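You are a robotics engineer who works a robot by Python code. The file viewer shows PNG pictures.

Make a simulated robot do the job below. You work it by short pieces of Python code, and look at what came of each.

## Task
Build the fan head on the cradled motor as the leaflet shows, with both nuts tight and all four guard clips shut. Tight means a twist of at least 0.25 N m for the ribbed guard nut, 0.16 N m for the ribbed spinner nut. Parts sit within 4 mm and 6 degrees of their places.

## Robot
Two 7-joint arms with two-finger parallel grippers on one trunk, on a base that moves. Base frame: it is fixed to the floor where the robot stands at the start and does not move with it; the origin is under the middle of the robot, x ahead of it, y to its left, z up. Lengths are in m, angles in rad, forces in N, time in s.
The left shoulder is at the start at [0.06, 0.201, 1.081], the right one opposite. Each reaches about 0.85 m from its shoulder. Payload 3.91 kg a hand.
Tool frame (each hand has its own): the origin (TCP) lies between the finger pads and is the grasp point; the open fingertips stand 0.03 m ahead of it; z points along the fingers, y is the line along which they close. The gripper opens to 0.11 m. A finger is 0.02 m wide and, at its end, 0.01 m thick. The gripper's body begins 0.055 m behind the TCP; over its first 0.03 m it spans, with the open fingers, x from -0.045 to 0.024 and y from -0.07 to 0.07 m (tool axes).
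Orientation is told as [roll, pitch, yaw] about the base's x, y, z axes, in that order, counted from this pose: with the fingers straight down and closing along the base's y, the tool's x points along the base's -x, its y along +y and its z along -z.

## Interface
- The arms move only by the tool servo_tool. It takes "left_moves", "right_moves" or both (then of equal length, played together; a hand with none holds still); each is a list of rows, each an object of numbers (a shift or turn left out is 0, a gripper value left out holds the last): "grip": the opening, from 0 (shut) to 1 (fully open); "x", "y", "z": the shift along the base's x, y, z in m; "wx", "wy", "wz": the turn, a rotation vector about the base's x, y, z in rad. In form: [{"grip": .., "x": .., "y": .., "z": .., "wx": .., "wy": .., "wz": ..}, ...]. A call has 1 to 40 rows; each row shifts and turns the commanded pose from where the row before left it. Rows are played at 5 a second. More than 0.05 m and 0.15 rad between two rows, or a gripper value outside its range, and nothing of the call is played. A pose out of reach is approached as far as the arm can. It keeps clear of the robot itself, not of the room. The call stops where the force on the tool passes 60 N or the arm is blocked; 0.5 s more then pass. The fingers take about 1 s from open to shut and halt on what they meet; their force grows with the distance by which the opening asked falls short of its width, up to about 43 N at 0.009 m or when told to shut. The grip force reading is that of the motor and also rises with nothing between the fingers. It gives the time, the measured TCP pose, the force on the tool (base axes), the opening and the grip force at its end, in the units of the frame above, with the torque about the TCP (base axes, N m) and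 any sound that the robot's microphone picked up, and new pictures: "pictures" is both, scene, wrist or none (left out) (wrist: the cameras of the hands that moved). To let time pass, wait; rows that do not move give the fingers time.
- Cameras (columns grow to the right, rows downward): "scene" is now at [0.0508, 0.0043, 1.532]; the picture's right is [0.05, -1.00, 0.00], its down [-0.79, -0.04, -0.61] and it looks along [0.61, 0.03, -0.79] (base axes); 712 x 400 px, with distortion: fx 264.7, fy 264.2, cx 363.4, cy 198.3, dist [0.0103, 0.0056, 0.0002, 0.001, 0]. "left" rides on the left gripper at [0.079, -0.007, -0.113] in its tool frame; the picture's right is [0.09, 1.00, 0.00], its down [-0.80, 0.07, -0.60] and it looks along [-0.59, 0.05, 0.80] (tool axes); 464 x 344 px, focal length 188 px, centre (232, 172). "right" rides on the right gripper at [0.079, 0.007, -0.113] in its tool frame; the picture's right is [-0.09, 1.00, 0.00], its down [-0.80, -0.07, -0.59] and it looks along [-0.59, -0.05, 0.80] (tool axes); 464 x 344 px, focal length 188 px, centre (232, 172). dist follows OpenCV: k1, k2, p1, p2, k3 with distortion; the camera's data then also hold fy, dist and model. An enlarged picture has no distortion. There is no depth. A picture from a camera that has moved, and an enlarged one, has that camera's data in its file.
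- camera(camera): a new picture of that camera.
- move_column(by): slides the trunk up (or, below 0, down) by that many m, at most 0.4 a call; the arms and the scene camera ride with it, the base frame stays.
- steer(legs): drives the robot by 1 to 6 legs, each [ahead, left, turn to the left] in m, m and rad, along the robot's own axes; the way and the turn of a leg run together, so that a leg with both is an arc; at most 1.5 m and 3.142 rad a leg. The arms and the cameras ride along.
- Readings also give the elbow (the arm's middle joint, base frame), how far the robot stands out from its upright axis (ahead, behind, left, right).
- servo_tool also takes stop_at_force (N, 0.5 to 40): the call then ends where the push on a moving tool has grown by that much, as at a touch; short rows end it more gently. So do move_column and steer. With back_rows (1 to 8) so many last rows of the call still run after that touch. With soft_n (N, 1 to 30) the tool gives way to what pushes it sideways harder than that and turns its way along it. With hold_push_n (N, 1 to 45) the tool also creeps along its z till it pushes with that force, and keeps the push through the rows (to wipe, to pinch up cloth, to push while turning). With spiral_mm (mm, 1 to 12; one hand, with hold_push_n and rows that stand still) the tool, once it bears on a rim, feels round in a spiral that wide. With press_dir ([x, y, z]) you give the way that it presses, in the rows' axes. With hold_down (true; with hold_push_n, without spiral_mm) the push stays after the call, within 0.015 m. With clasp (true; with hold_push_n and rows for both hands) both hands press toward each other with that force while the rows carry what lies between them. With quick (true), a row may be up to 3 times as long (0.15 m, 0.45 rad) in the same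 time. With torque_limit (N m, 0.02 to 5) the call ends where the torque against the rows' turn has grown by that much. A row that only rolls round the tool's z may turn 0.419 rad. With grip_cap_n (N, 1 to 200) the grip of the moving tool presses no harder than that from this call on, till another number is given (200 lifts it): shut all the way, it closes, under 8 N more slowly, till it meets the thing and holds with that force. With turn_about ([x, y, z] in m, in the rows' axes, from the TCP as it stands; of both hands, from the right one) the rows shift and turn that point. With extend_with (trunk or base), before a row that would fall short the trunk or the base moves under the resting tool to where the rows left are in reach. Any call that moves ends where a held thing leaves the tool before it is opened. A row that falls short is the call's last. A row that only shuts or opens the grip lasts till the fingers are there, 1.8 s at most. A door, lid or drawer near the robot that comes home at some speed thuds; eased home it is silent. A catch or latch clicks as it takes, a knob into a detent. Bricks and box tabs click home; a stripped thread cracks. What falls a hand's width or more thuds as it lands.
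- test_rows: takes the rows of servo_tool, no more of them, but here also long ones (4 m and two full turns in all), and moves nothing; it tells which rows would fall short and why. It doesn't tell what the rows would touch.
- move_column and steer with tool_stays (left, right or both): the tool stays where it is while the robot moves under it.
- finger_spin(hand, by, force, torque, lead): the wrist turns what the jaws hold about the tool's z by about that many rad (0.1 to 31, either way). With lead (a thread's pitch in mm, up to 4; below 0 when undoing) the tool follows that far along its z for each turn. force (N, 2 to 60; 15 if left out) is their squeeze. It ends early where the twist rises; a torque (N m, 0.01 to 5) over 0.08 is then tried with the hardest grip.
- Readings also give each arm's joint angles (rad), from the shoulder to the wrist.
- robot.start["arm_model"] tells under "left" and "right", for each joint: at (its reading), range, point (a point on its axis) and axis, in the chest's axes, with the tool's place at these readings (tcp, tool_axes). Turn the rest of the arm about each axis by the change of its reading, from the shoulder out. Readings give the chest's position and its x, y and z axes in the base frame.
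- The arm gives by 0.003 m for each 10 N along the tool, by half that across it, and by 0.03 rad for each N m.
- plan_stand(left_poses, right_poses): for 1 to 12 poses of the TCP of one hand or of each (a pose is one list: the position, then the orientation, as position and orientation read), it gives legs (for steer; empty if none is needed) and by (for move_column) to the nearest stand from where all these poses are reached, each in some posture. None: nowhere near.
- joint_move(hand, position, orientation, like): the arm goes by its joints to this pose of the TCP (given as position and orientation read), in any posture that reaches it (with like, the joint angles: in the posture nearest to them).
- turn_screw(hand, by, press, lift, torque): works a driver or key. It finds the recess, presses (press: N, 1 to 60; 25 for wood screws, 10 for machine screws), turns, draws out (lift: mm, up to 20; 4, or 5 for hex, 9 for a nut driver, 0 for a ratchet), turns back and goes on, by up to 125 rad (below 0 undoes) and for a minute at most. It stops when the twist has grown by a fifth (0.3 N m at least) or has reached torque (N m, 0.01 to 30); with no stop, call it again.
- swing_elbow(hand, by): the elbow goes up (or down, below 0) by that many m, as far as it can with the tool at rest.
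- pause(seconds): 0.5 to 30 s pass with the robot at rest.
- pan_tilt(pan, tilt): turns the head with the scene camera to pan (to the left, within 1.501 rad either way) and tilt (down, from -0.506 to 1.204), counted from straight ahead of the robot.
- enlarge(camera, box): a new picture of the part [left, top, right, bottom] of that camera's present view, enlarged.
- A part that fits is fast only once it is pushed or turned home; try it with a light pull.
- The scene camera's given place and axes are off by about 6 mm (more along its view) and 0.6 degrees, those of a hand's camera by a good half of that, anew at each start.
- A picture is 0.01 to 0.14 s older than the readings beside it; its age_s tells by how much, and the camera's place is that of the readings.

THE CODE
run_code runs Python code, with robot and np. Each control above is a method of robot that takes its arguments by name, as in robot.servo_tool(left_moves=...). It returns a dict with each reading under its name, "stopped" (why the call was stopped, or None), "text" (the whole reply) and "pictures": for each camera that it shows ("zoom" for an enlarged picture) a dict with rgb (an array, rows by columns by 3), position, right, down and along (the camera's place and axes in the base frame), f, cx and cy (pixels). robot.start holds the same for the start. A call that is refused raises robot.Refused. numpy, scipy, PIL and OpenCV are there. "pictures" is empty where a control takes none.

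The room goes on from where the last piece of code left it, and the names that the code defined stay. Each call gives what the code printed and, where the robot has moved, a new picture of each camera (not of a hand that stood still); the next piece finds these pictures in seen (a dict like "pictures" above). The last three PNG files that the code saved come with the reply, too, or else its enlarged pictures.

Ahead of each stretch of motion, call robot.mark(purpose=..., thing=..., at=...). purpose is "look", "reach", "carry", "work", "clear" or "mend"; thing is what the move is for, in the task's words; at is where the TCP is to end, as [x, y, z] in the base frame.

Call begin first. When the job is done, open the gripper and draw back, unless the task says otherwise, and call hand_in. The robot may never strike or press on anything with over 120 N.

Request:
begin()

```text
The code runs in /workdir/runs/start0.
t: 0.0
left_position: [0.4036, 0.1911, 1.1977]
left_orientation: [-0.001, 0.002, 0.0]
left_contact_force: [0.1, -0.6, -0.4]
left_ft_torque: [0.01, 0.0, 0.01]
left_gripper_width: 0.11
left_grasp_force: 0.2
left_joint angles: [-0.307, 0.152, 0.035, 1.532, -0.335, 1.578, 0.361]
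left_elbow: [0.1103, 0.3025, 1.4009]
right_position: [0.4258, -0.132, 1.1848]
right_orientation: [0.0, -0.001, 0.0]
right_contact_force: [-0.3, -0.1, -0.1]
right_ft_torque: [-0.01, -0.03, 0.0]
right_gripper_width: 0.1098
right_grasp_force: 0.1
right_joint angles: [-0.771, 0.307, -0.435, 1.468, -0.201, 1.515, 0.37]
right_elbow: [0.1336, -0.2453, 1.4108]
trunk travel left (down, up): [-0.525, 0.065]
robot x, y, heading: [-0.001, -0.0031, -0.001]
stands out: [0.474, 0.287, 0.374, 0.312]
chest position: [0.0021, 0.0002, 1.0809]
chest axes: [[1.0, 0.0, -0.0015], [0.0, 1.0, -0.0002], [0.0015, 0.0002, 1.0]]
head pan, tilt: [0.051, 0.909]
at 0 s; pictures: scene, right, left
```

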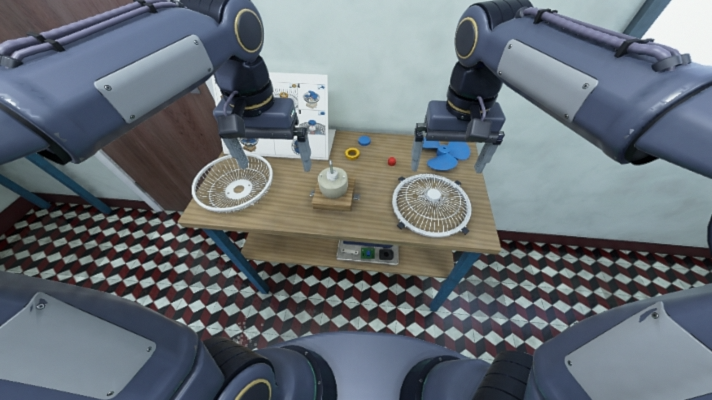

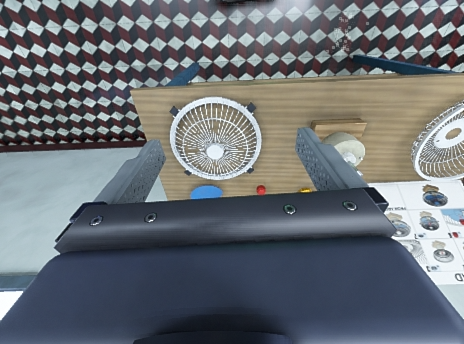

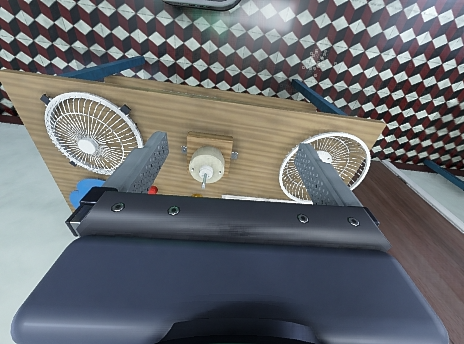

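```python
from PIL import Image
print(robot.start.keys())
print(robot.start['arm_model'])
def save(p,name,scale=1):
    im=Image.fromarray(p['rgb'])
    if scale!=1: im=im.resize((int(im.width*scale),int(im.height*scale)),Image.LANCZOS)
    im.save(name)
z1=robot.enlarge(camera='scene',box=[210,65,340,170])
z2=robot.enlarge(camera='scene',box=[290,125,410,215])
z3=robot.enlarge(camera='scene',box=[380,125,500,245])
print({k:(v if k!='rgb' else v.shape) for k,v in z1['pictures']['zoom'].items()})
print({k:(v if k!='rgb' else v.shape) for k,v in robot.start['pictures']['scene'].items()})
```

```text
dict_keys(['stopped', 'text', 't', 'left_position', 'left_orientation', 'left_contact_force', 'left_ft_torque', 'left_gripper_width', 'left_grasp_force', 'left_joint angles', 'left_elbow', 'right_position', 'right_orientation', 'right_contact_force', 'right_ft_torque', 'right_gripper_width', 'right_grasp_force', 'right_joint angles', 'right_elbow', 'trunk travel left (down, up)', 'robot x, y, heading', 'stands out', 'chest position', 'chest axes', 'head pan, tilt', 'pictures', 'arm_model'])
{'left': {'at': [-0.30805, 0.15237, 0.03526, 1.53205, -0.33423, 1.57848, 0.36111], 'range': [[-2.25147, 2.25147], [-1.46608, 2.05949], [-2.56563, 2.56563], [0.03491, 2.6529], [-2.86234, 2.86234], [-2.00713, 2.00713], [-3.00197, 3.00197]], 'point': [[0.0586, 0.146, -0.1508], [0.0584, 0.2012, 0.0004], [0.073, 0.2311, 0.0961], [0.1069, 0.3011, 0.3196], [0.2003, 0.2658, 0.3206], [0.3988, 0.1909, 0.3226], [0.3989, 0.1909, 0.2526]], 'axis': [[-0.0014, 0.3427, 0.9395], [0.3036, 0.8952, -0.3261], [-0.1433, -0.2955, -0.9445], [0.3367, 0.8829, -0.3273], [-0.9355, 0.3532, -0.0095], [0.3532, 0.9355, 0.0008], [-0.0019, -0.0002, 1.0]], 'slides': [False, False, False, False, False, False, False], 'tcp': [0.3991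, 0.1909, 0.1176], 'tool_axes': [[-1.0, -0.0001, -0.0019], [-0.0001, 1.0, 0.0002], [0.0019, 0.0002, -1.0]]}, 'right': {'at': [-0.77161, 0.30718, -0.43511, 1.46852, -0.20071, 1.51564, 0.37018], 'range': [[-2.25147, 2.25147], [-1.46608, 2.05949], [-2.56563, 2.56563], [0.03491, 2.6529], [-2.86234, 2.86234], [-2.00713, 2.00713], [-3.00197, 3.00197]], 'point': [[0.0586, -0.1464, -0.1509], [0.0584, -0.2016, 0.0003], [0.0803, -0.2147, 0.0984], [0.1312, -0.2452, 0.3274], [0.2242, -0.2091, 0.3221], [0.4217, -0.1325, 0.3108], [0.4218, -0.1325, 0.2408]], 'axis': [[0.0014, 0.3431, -0.9393], [-0.6976, 0.6733, 0.2449], [0.2154, -0.129, 0.968], [-0.3446, 0.9174, 0.1989], [0.9309, 0.3613, -0.0534], [-0.3618, 0.9323, -0.0003], [0.0017, 0.0004, -1.0]], 'slides': [False, False, False, False, False, False, False], 'tcp': [0.422, -0.1324, 0.1058], 'tool_axes': [[-1.0, 0.0, -0.0017], [0.0, 1.0, 0.0004], [0.0017, 0.0004, -1.0]]}}
{'position': array([0.0508, 0.0043, 1.532 ]), 'right': array([ 5.100e-02, -9.987e-01,  1.000e-04]), 'down': array([-0.7888, -0.0404, -0.6134]), 'along': array([ 0.6126,  0.0312, -0.7898]), 'f': 1003.6, 'cx': 690.4, 'cy': 505.0, 'age_s': 0.078, 'rgb': (398, 712, 3)}
{'position': array([0.0508, 0.0043, 1.532 ]), 'right': array([ 5.100e-02, -9.987e-01,  1.000e-04]), 'down': array([-0.7888, -0.0404, -0.6134]), 'along': array([ 0.6126,  0.0312, -0.7898]), 'f': 264.7, 'cx': 363.4, 'cy': 198.3, 'fy': 264.2, 'dist': array([0.0103, 0.0056, 0.0002, 0.001 , 0.    ]), 'model': 'radial', 'age_s': 0.078, 'rgb': (400, 712, 3)}
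at 0 s; pictures: 002_zoom.png, 003_zoom.png, 004_zoom.png
```

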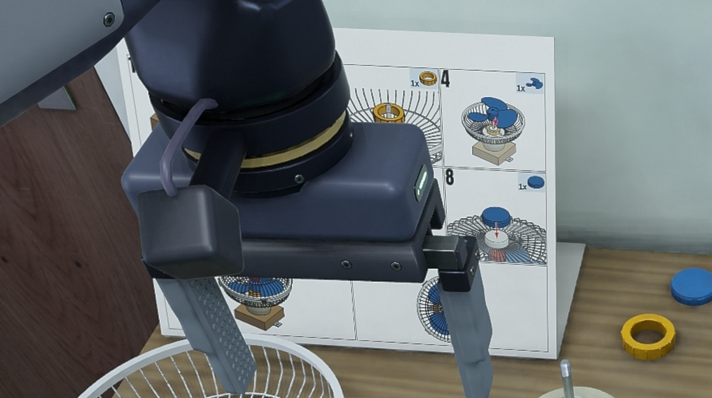

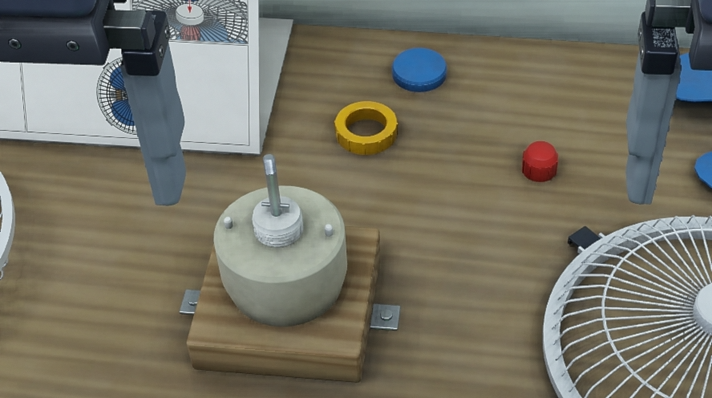

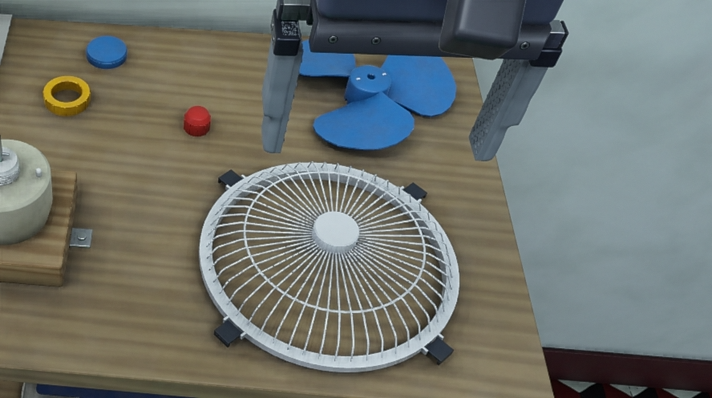

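```python
z1=robot.enlarge(camera='right',box=[370,170,464,290])
z2=robot.enlarge(camera='scene',box=[185,140,285,220])
z3=robot.enlarge(camera='left',box=[270,120,385,210])
for k in ['left','right']:
    print({kk:(v if kk!='rgb' else v.shape) for kk,v in robot.start['pictures'][k].items()})
```

```text
{'position': array([0.325 , 0.1839, 1.3113]), 'right': array([-8.97e-02,  9.96e-01,  9.00e-04]), 'down': array([0.8006, 0.0715, 0.595 ]), 'along': array([ 0.5925,  0.0541, -0.8037]), 'f': 188.5, 'cx': 232.0, 'cy': 172.0, 'age_s': 0.076, 'rgb': (344, 464, 3)}
{'position': array([ 0.3461, -0.1249,  1.2984]), 'right': array([8.820e-02, 9.961e-01, 8.000e-04]), 'down': array([ 0.801 , -0.0713,  0.5943]), 'along': array([ 0.5921, -0.0518, -0.8042]), 'f': 188.5, 'cx': 232.0, 'cy': 172.0, 'age_s': 0.07, 'rgb': (344, 464, 3)}
at 0 s; pictures: 005_zoom.png, 006_zoom.png, 007_zoom.png
```

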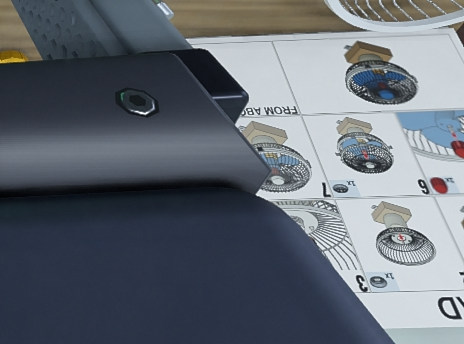

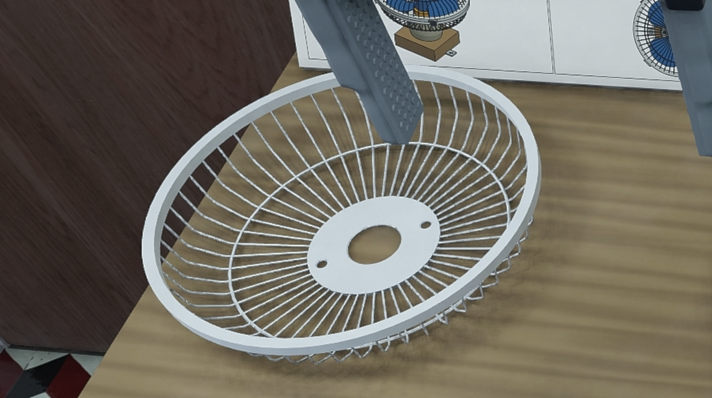

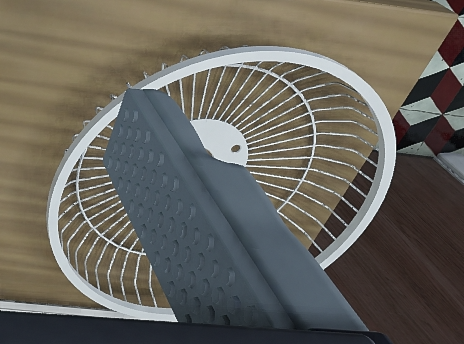

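```python
import cv2
from scipy.spatial.transform import Rotation as Rot
np.set_printoptions(precision=4,suppress=True,linewidth=160)
def ray(p,u,v):
    f=p['f']; fy=p.get('fy',f)
    x=(u-p['cx'])/f; y=(v-p['cy'])/fy
    if 'dist' in p:
        K=np.array([[f,0,p['cx']],[0,fy,p['cy']],[0,0,1.]])
        x,y=cv2.undistortPoints(np.array([[[u,v]]],float),K,np.array(p['dist'],float))[0,0]
    d=x*np.array(p['right'])+y*np.array(p['down'])+np.array(p['along'])
    return np.array(p['position'],float),d/np.linalg.norm(d)
def onz(p,u,v,z):
    o,d=ray(p,u,v); return o+d*(z-o[2])/d[2]
def proj(p,P):
    P=np.atleast_2d(np.array(P,float))-np.array(p['position'])
    M=np.array([p['right'],p['down'],p['along']]).T
    c=np.linalg.solve(M,P.T).T
    x=c[:,0]/c[:,2]; y=c[:,1]/c[:,2]
    if 'dist' in p:
        k1,k2,p1,p2,k3=p['dist']; r2=x*x+y*y; s=1+k1*r2+k2*r2*r2+k3*r2**3
        x,y=x*s+2*p1*x*y+p2*(r2+2*x*x), y*s+p1*(r2+2*y*y)+2*p2*x*y
    return np.c_[p['cx']+p['f']*x,p['cy']+p.get('fy',p['f'])*y]
def tri(obs):
    A=np.zeros((3,3));b=np.zeros(3);rs=[]
    for p,u,v in obs:
        o,d=ray(p,u,v);M=np.eye(3)-np.outer(d,d);A+=M;b+=M@o;rs.append((o,M))
    X=np.linalg.solve(A,b)
    return X,[round(float(np.linalg.norm(M@(X-o))),4) for o,M in rs]
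def zoom(cam,box):
    return robot.enlarge(camera=cam,box=[int(b) for b in box])['pictures']['zoom']
S0=robot.start['pictures']['scene'];L0=robot.start['pictures']['left'];R0=robot.start['pictures']['right']
print(tri([(S0,501,250),(R0,131,89)]))
print(tri([(S0,178,224),(L0,385,123)]))
print('front hub',tri([(S0,433.5,193),(R0,215,152),(L0,88,146)]))
print('red',tri([(S0,391.5,160),(R0,261,189.5),(L0,153,190)]))
zm_s=zoom('scene',[300,150,367,215])
zm_l=zoom('left',[168,128,246,192])
zm_r=zoom('right',[155,90,280,200])
```

```text
(array([ 0.4335, -0.3809,  0.8139]), [0.0037, 0.0037])
(array([0.4989, 0.6536, 0.7743]), [0.0027, 0.0027])
front hub (array([ 0.6145, -0.1972,  0.8427]), [0.0054, 0.0055, 0.0026])
red (array([ 0.8081, -0.063 ,  0.7993]), [0.0072, 0.0067, 0.0028])
at 0 s; pictures: 008_zoom.png, 009_zoom.png, 010_zoom.png
```

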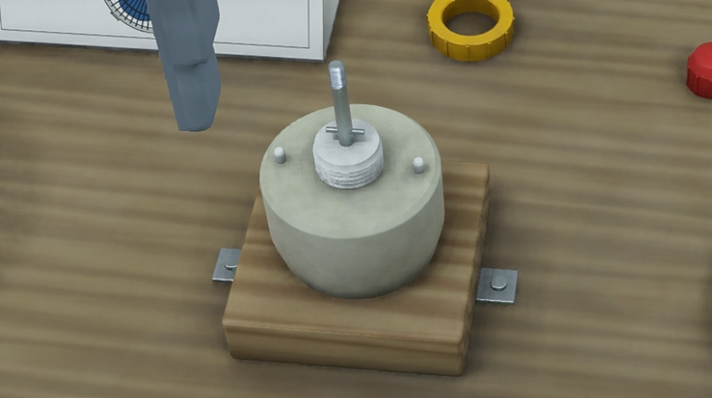

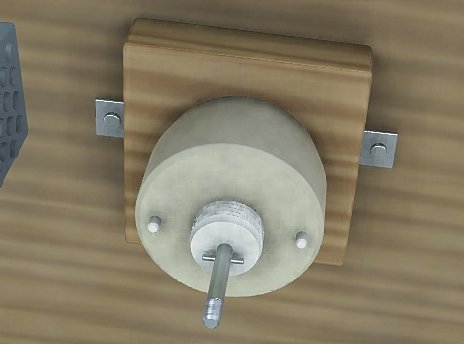

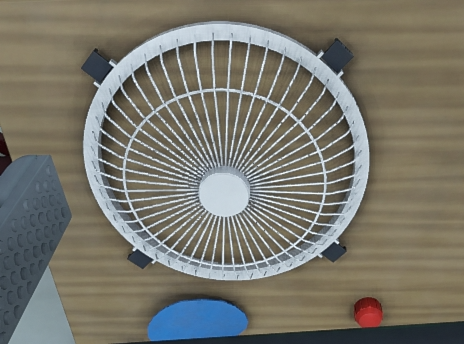

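```python
print('shaft',tri([(zm_s,337,65),(zm_l,211,321)]))
print('pinL',tri([(zm_s,279,152),(zm_l,302,242)]))
print('pinR',tri([(zm_s,419,161),(zm_l,154,226)]))
print('scrR',tri([(zm_s,499,283),(zm_l,112,120)]))
print('scrL',tri([(zm_s,231,265),(zm_l,379,150)]))
zm_r2=zoom('right',[300,110,378,180])
zg_r=zoom('right',[400,95,464,190])
zf_l=zoom('left',[30,80,155,190])
```

```text
shaft (array([0.6507, 0.1391, 0.9459]), [0.0003, 0.0003])
pinL (array([0.6545, 0.1791, 0.8735]), [0.0, 0.0])
pinR (array([0.6483, 0.1006, 0.8772]), [0.0001, 0.0001])
scrR (array([0.6466, 0.0584, 0.7746]), [0.0002, 0.0002])
scrL (array([0.658 , 0.2224, 0.7671]), [0.0001, 0.0001])
at 0 s; pictures: 011_zoom.png, 012_zoom.png, 013_zoom.png
```

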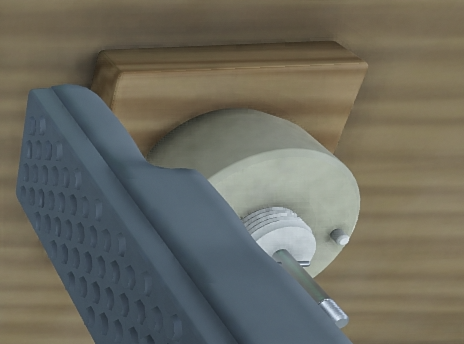

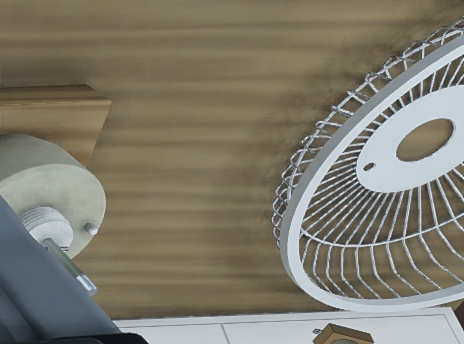

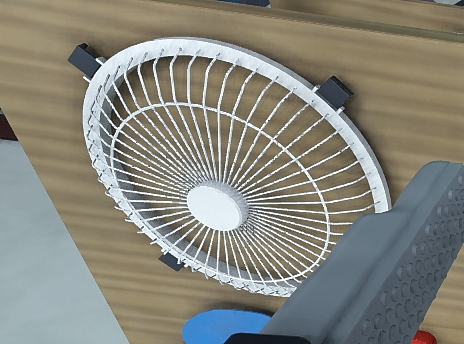

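```python
print('shaft',tri([(zm_r2,341,320),(zm_l,211,321)]),tri([(zm_r2,341,320),(zm_l,211,321),(zm_s,337,65)]))
print('pinL',tri([(zm_r2,343,240),(zm_l,302,242)]),tri([(zm_r2,343,240),(zm_l,302,242),(zm_s,279,152)]))
print('frontcap',tri([(zm_r,224,195),(zf_l,213,207)]))
zg_s=zoom('scene',[185,140,285,220]); zg_l=zoom('left',[270,120,385,210])
print('rear hole R',tri([(zg_s,426,225),(zg_r,369,167)]))
print('rear hole L',tri([(zg_s,322,264),(zg_l,236,148)]))
print('rear centre',tri([(zg_s,374,244),(zg_r,425,140)]))
```

```text
shaft (array([0.63  , 0.1414, 0.9648]), [0.0031, 0.0031]) (array([0.6294, 0.1388, 0.9658]), [0.0037, 0.0041, 0.0043])
pinL (array([0.6328, 0.1792, 0.8974]), [0.0029, 0.0029]) (array([0.632 , 0.1766, 0.8984]), [0.0032, 0.0041, 0.004])
frontcap (array([ 0.6107, -0.195 ,  0.8469]), [0.0032, 0.0032])
rear hole R (array([0.6494, 0.4446, 0.809 ]), [0.0005, 0.0005])
rear hole L (array([0.6295, 0.5276, 0.7855]), [0.0035, 0.0035])
rear centre (array([0.6295, 0.476 , 0.8086]), [0.001, 0.001])
at 0 s; pictures: 014_zoom.png, 015_zoom.png
```

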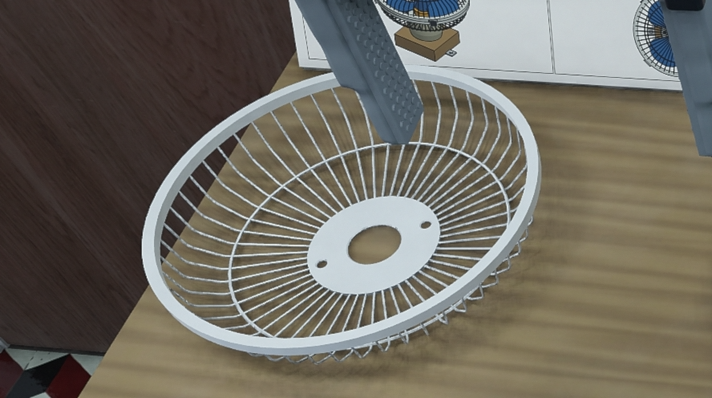

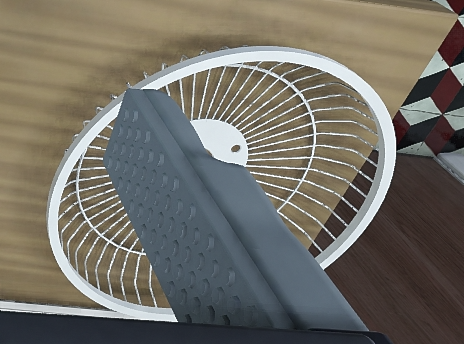

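```python
zt=0.79
for n,(u,v,h) in dict(yellow=(352,152,.012),cap=(364,139.5,.008),red=(391.5,159,.015),bladehub=(443,147,.03),fl=(178,224,0),fr=(501,250,0),br=(478,140,0),leafR=(328,160,0),leafL=(225,155,0)).items():
    print(n,onz(S0,u,v,zt+h))
print('holes',onz(zg_s,322,264,zt+.002),onz(zg_s,426,225,zt+.002),onz(zg_s,374,244,zt+.002))
print('holes r',onz(zg_r,369,167,zt+.002),onz(zg_r,425,140,zt+.002),'l',onz(zg_l,236,148,zt+.002))
print('legs floor',onz(S0,266,294,0),onz(S0,434,311,0))
print('shelf',tri([(S0,452,278),(R0,152,88)]))
Lp=[[0.63,0.60,0.85,0,0,0],[0.635,0.26,1.05,0,0,0],[0.635,0.14,0.92,0,0,0],[0.83,0.08,0.82,0,0,0]]
Rp=[[0.85,-0.25,0.82,0,0,0],[0.81,-0.06,0.82,0,0,0],[0.61,-0.195,0.86,0,0,0],[0.635,0.14,1.05,0,0,0],[0.635,0.14,0.92,0,0,0]]
print(robot.plan_stand(left_poses=Lp,right_poses=Rp)['text'])
print(robot.plan_stand(left_poses=Lp+[[0.89,0.04,0.82,0,0,0]],right_poses=Rp)['text'])
```

```text
yellow [0.8517 0.0913 0.802 ]
cap [0.9363 0.047  0.798 ]
red [ 0.816  -0.0672  0.805 ]
bladehub [ 0.8794 -0.2723  0.82  ]
fl [0.4884 0.6367 0.79  ]
fr [ 0.4469 -0.3981  0.79  ]
br [ 0.9664 -0.4382  0.79  ]
leafR [0.8132 0.185  0.79  ]
leafL [0.8202 0.6058 0.79  ]
holes [0.6236 0.5189 0.792 ] [0.6641 0.4553 0.792 ] [0.6441 0.4876 0.792 ]
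holes r [0.6594 0.4639 0.792 ] [0.638  0.4953 0.792 ] l [0.6261 0.5274 0.792 ]
legs floor [0.5187 0.5851 0.    ] [ 0.4751 -0.3619  0.    ]
shelf (array([ 0.445 , -0.3435,  0.6285]), [0.0582, 0.0582])
legs: [[0.3, 0.15, 0.0]]
by: 0.0
legs: [[0.3, 0.0, 0.0], [0.0, 0.0, -0.262]]
by: 0.0
at 0 s; pictures: scene
```

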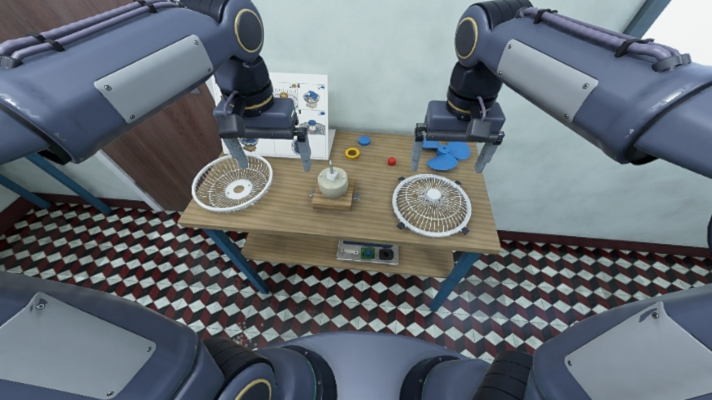

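```python
A_small=zoom('scene',[335,125,405,175])
A_blade=zoom('scene',[412,132,482,180])
A_front=zoom('scene',[385,168,485,242])
A_clip=zoom('right',[160,92,200,130])
def up(p,name,s=2): 
    im=Image.fromarray(p['rgb']); im.resize((im.width*s,im.height*s),Image.LANCZOS).save(name)
up(A_small,'a.png');up(A_blade,'b.png');up(A_front,'c.png')
```

```text
at 0 s; pictures: a.png, b.png, c.png
```

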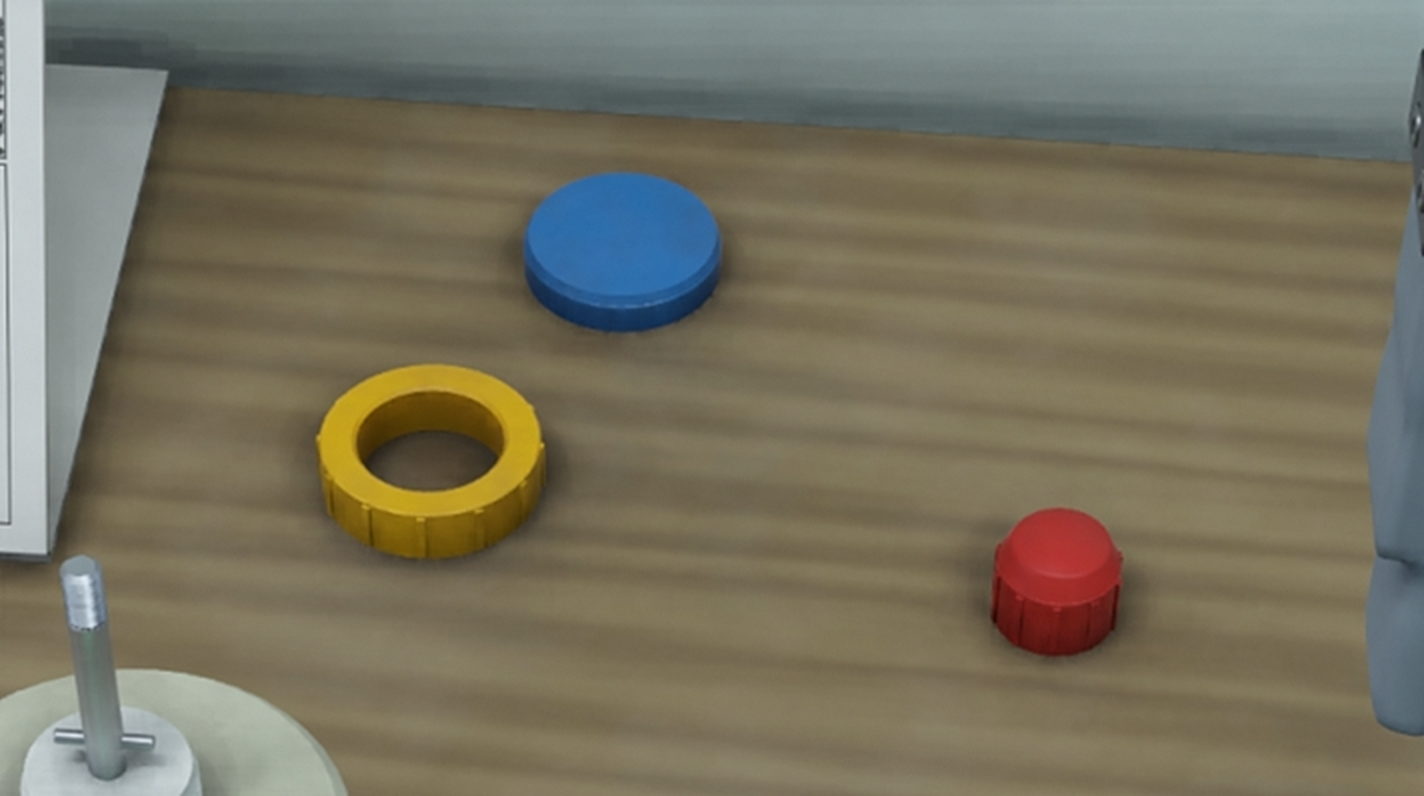

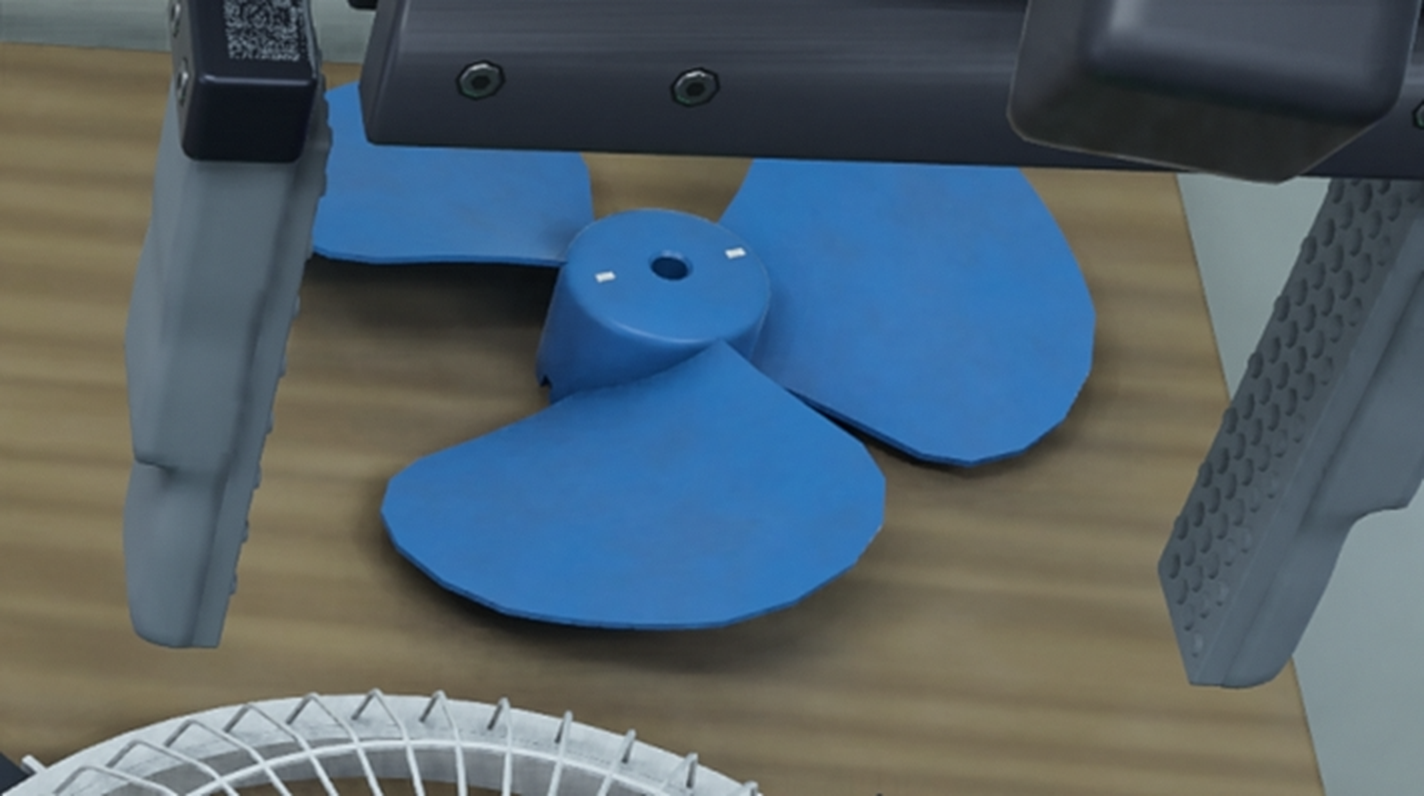

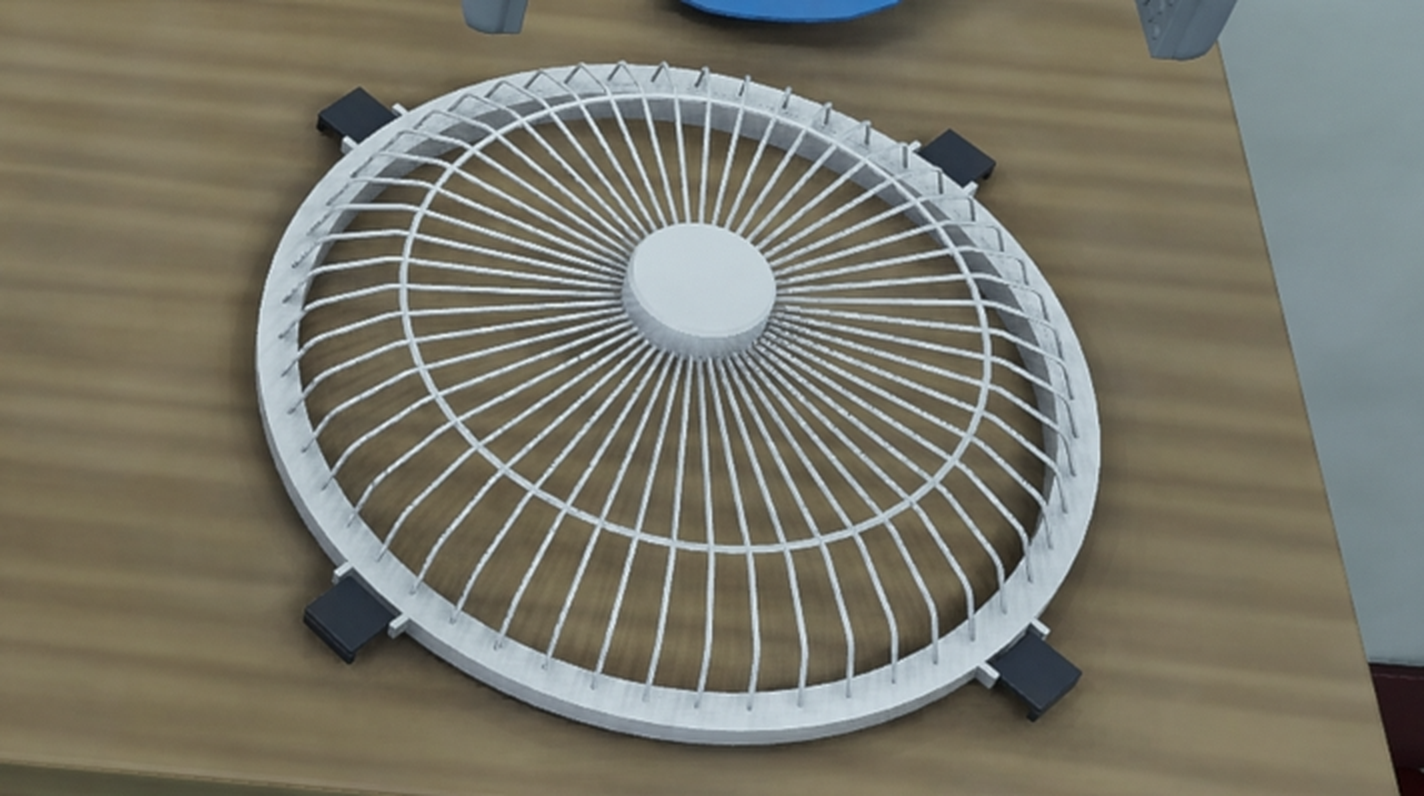

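```python
robot.mark(purpose='reach',thing='rear guard',at=[0.674,0.331,1.198])
r=robot.steer(legs=[[0.27,0.14,0.0]])
print(r['text'])
```

```text
t: 2.4
left_position: [0.673, 0.3297, 1.1977]
left_orientation: [-0.001, 0.004, -0.002]
left_contact_force: [1.0, 0.2, -0.6]
left_ft_torque: [-0.01, 0.03, 0.02]
left_gripper_width: 0.11
left_grasp_force: 0.0
left_joint angles: [-0.307, 0.154, 0.035, 1.531, -0.333, 1.58, 0.361]
left_elbow: [0.3815, 0.4431, 1.4007]
right_position: [0.6971, 0.0076, 1.185]
right_orientation: [0.0, 0.001, -0.002]
right_contact_force: [0.3, 0.1, 0.4]
right_ft_torque: [0.04, 0.0, 0.03]
right_gripper_width: 0.1098
right_grasp_force: 0.1
right_joint angles: [-0.771, 0.309, -0.435, 1.468, -0.201, 1.517, 0.37]
right_elbow: [0.4025, -0.1071, 1.4081]
trunk travel left (down, up): [-0.525, 0.065]
robot x, y, heading: [0.2736, 0.1376, -0.001]
stands out: [0.475, 0.287, 0.374, 0.311]
chest position: [0.2724, 0.1388, 1.0813]
chest axes: [[1.0, -0.0017, -0.0017], [0.0017, 1.0, -0.0003], [0.0017, 0.0003, 1.0]]
head pan, tilt: [0.051, 0.909]
at 2 s; pictures: scene, right, left
```

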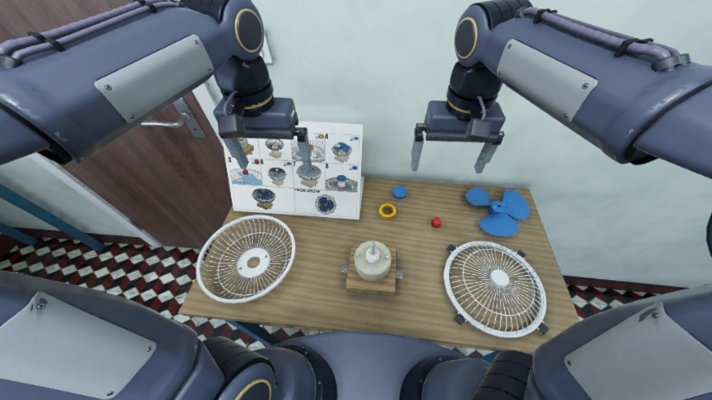

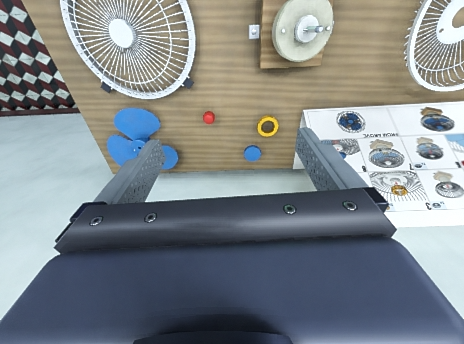

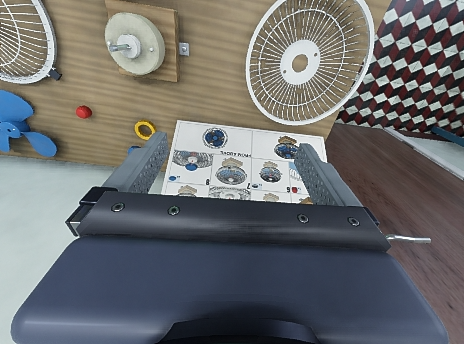

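```python
S1,L1,R1=seen['scene'],seen['left'],seen['right']
up(zoom('scene',[218,118,368,222]),'a.png')
def uprot(p,name,s=2):
    im=Image.fromarray(p['rgb']).rotate(180); im.resize((im.width*s,im.height*s),Image.LANCZOS).save(name)
uprot(zoom('left',[165,118,305,205]),'b.png',3)
uprot(zoom('right',[345,135,464,228]),'c.png',3)
```

```text
at 2 s; pictures: a.png, b.png, c.png
```

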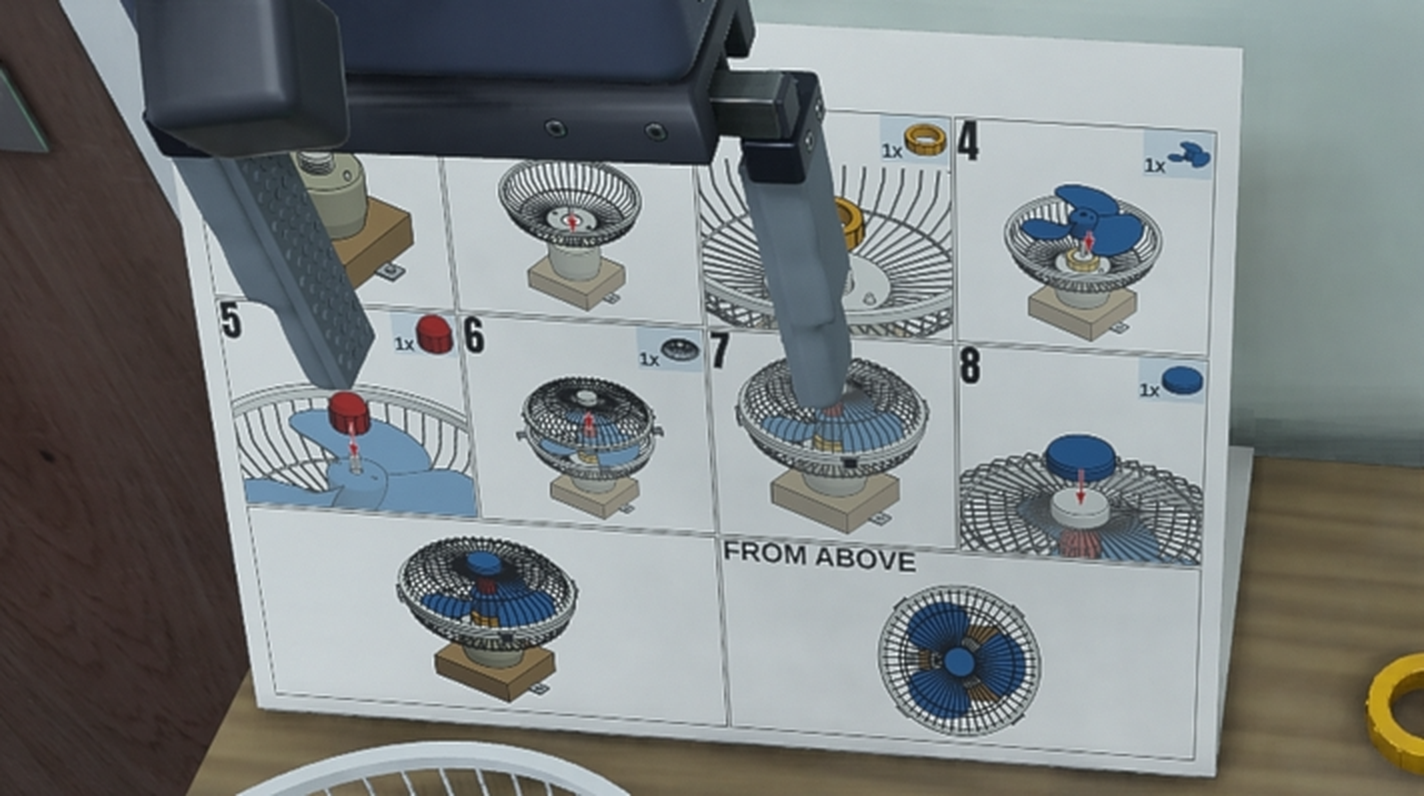

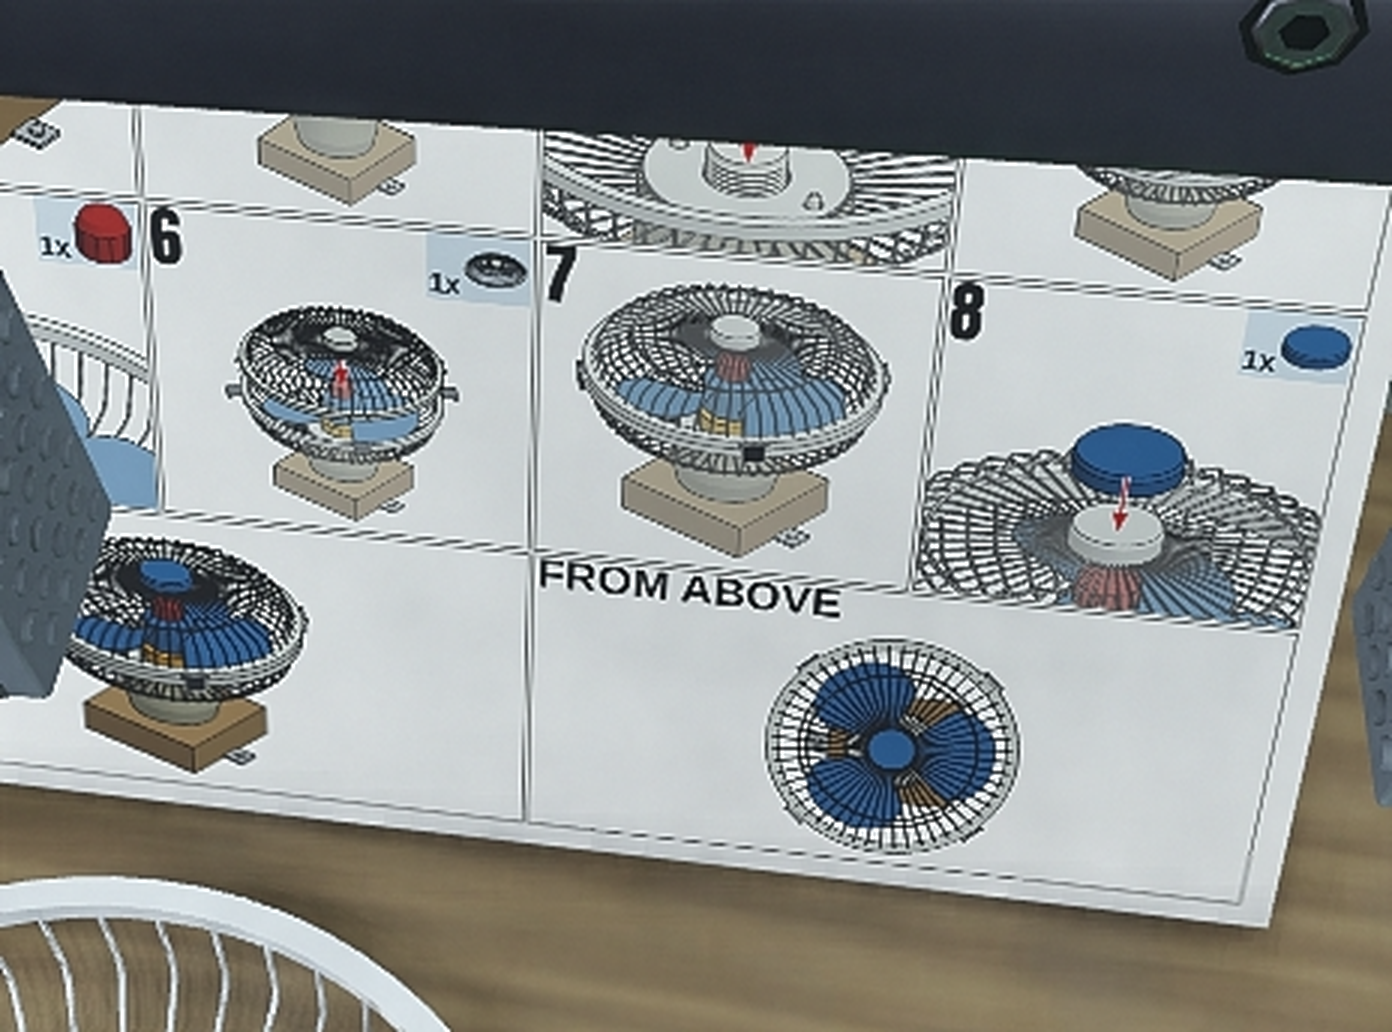

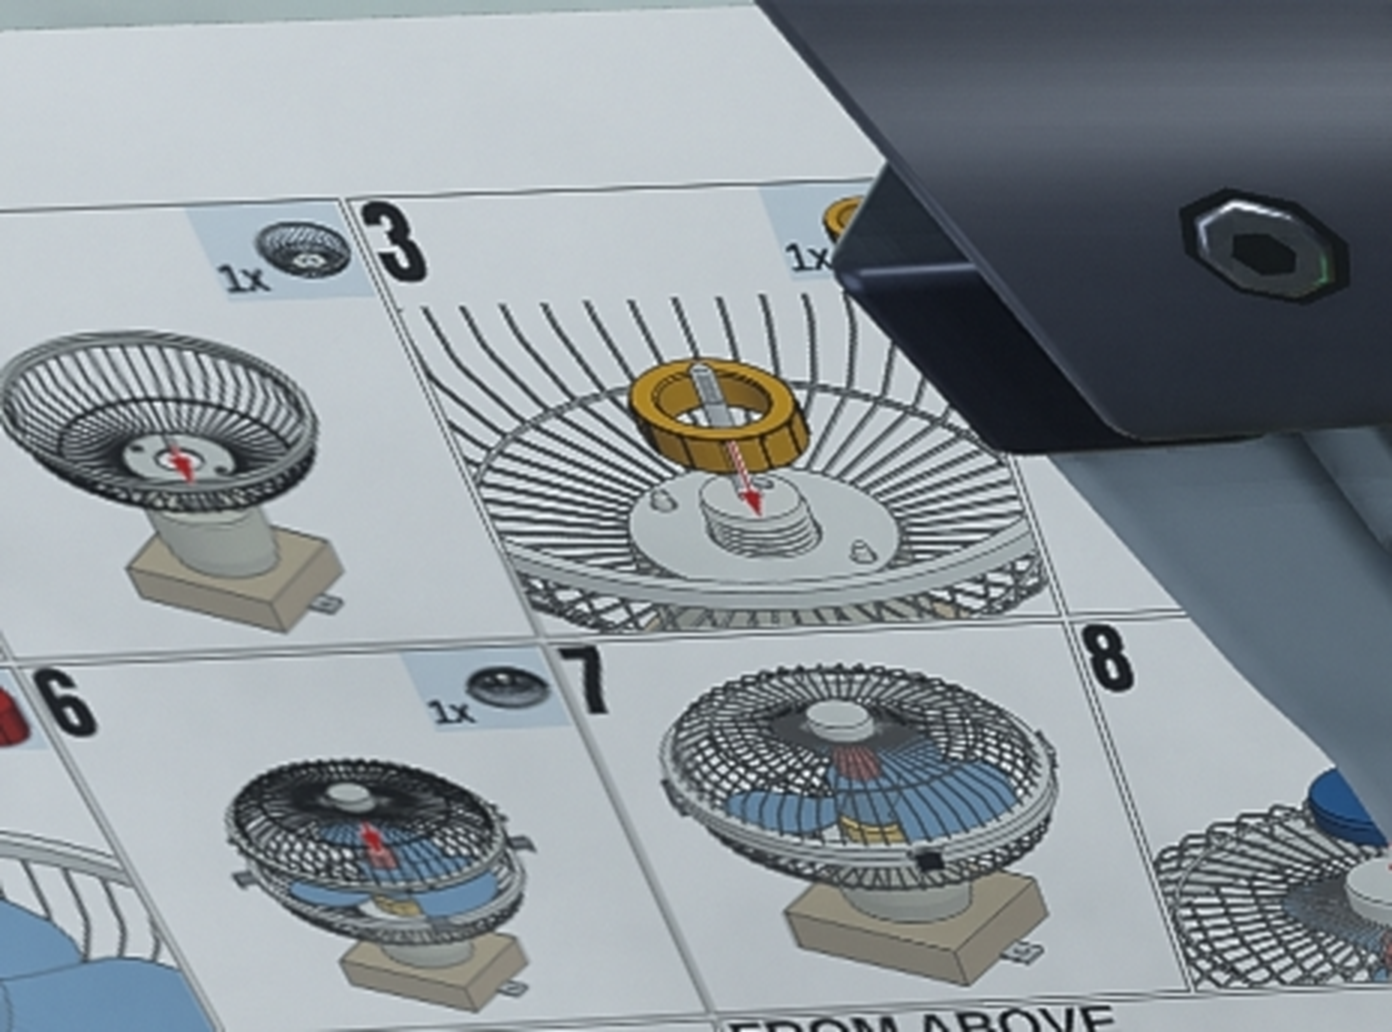

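```python
B_ms=zoom('scene',[335,232,411,298]); B_ml=zoom('left',[100,0,195,85]); B_mr=zoom('right',[245,0,340,72])
up(B_ms,'a.png',2);up(B_ml,'b.png',3);up(B_mr,'c.png',3)
for p in (B_ms,B_ml,B_mr): print(p['f'],p['cx'],p['cy'],p['rgb'].shape,p['position'])
```

```text
1596.1 298.2 -203.6 (398, 712, 3) [0.3219 0.1436 1.532 ]
762.9 574.0 696.1 (344, 464, 3) [0.5946 0.3218 1.3109]
900.7 -57.1 821.8 (344, 464, 3) [0.618  0.0136 1.2975]
at 2 s; pictures: a.png, b.png, c.png
```

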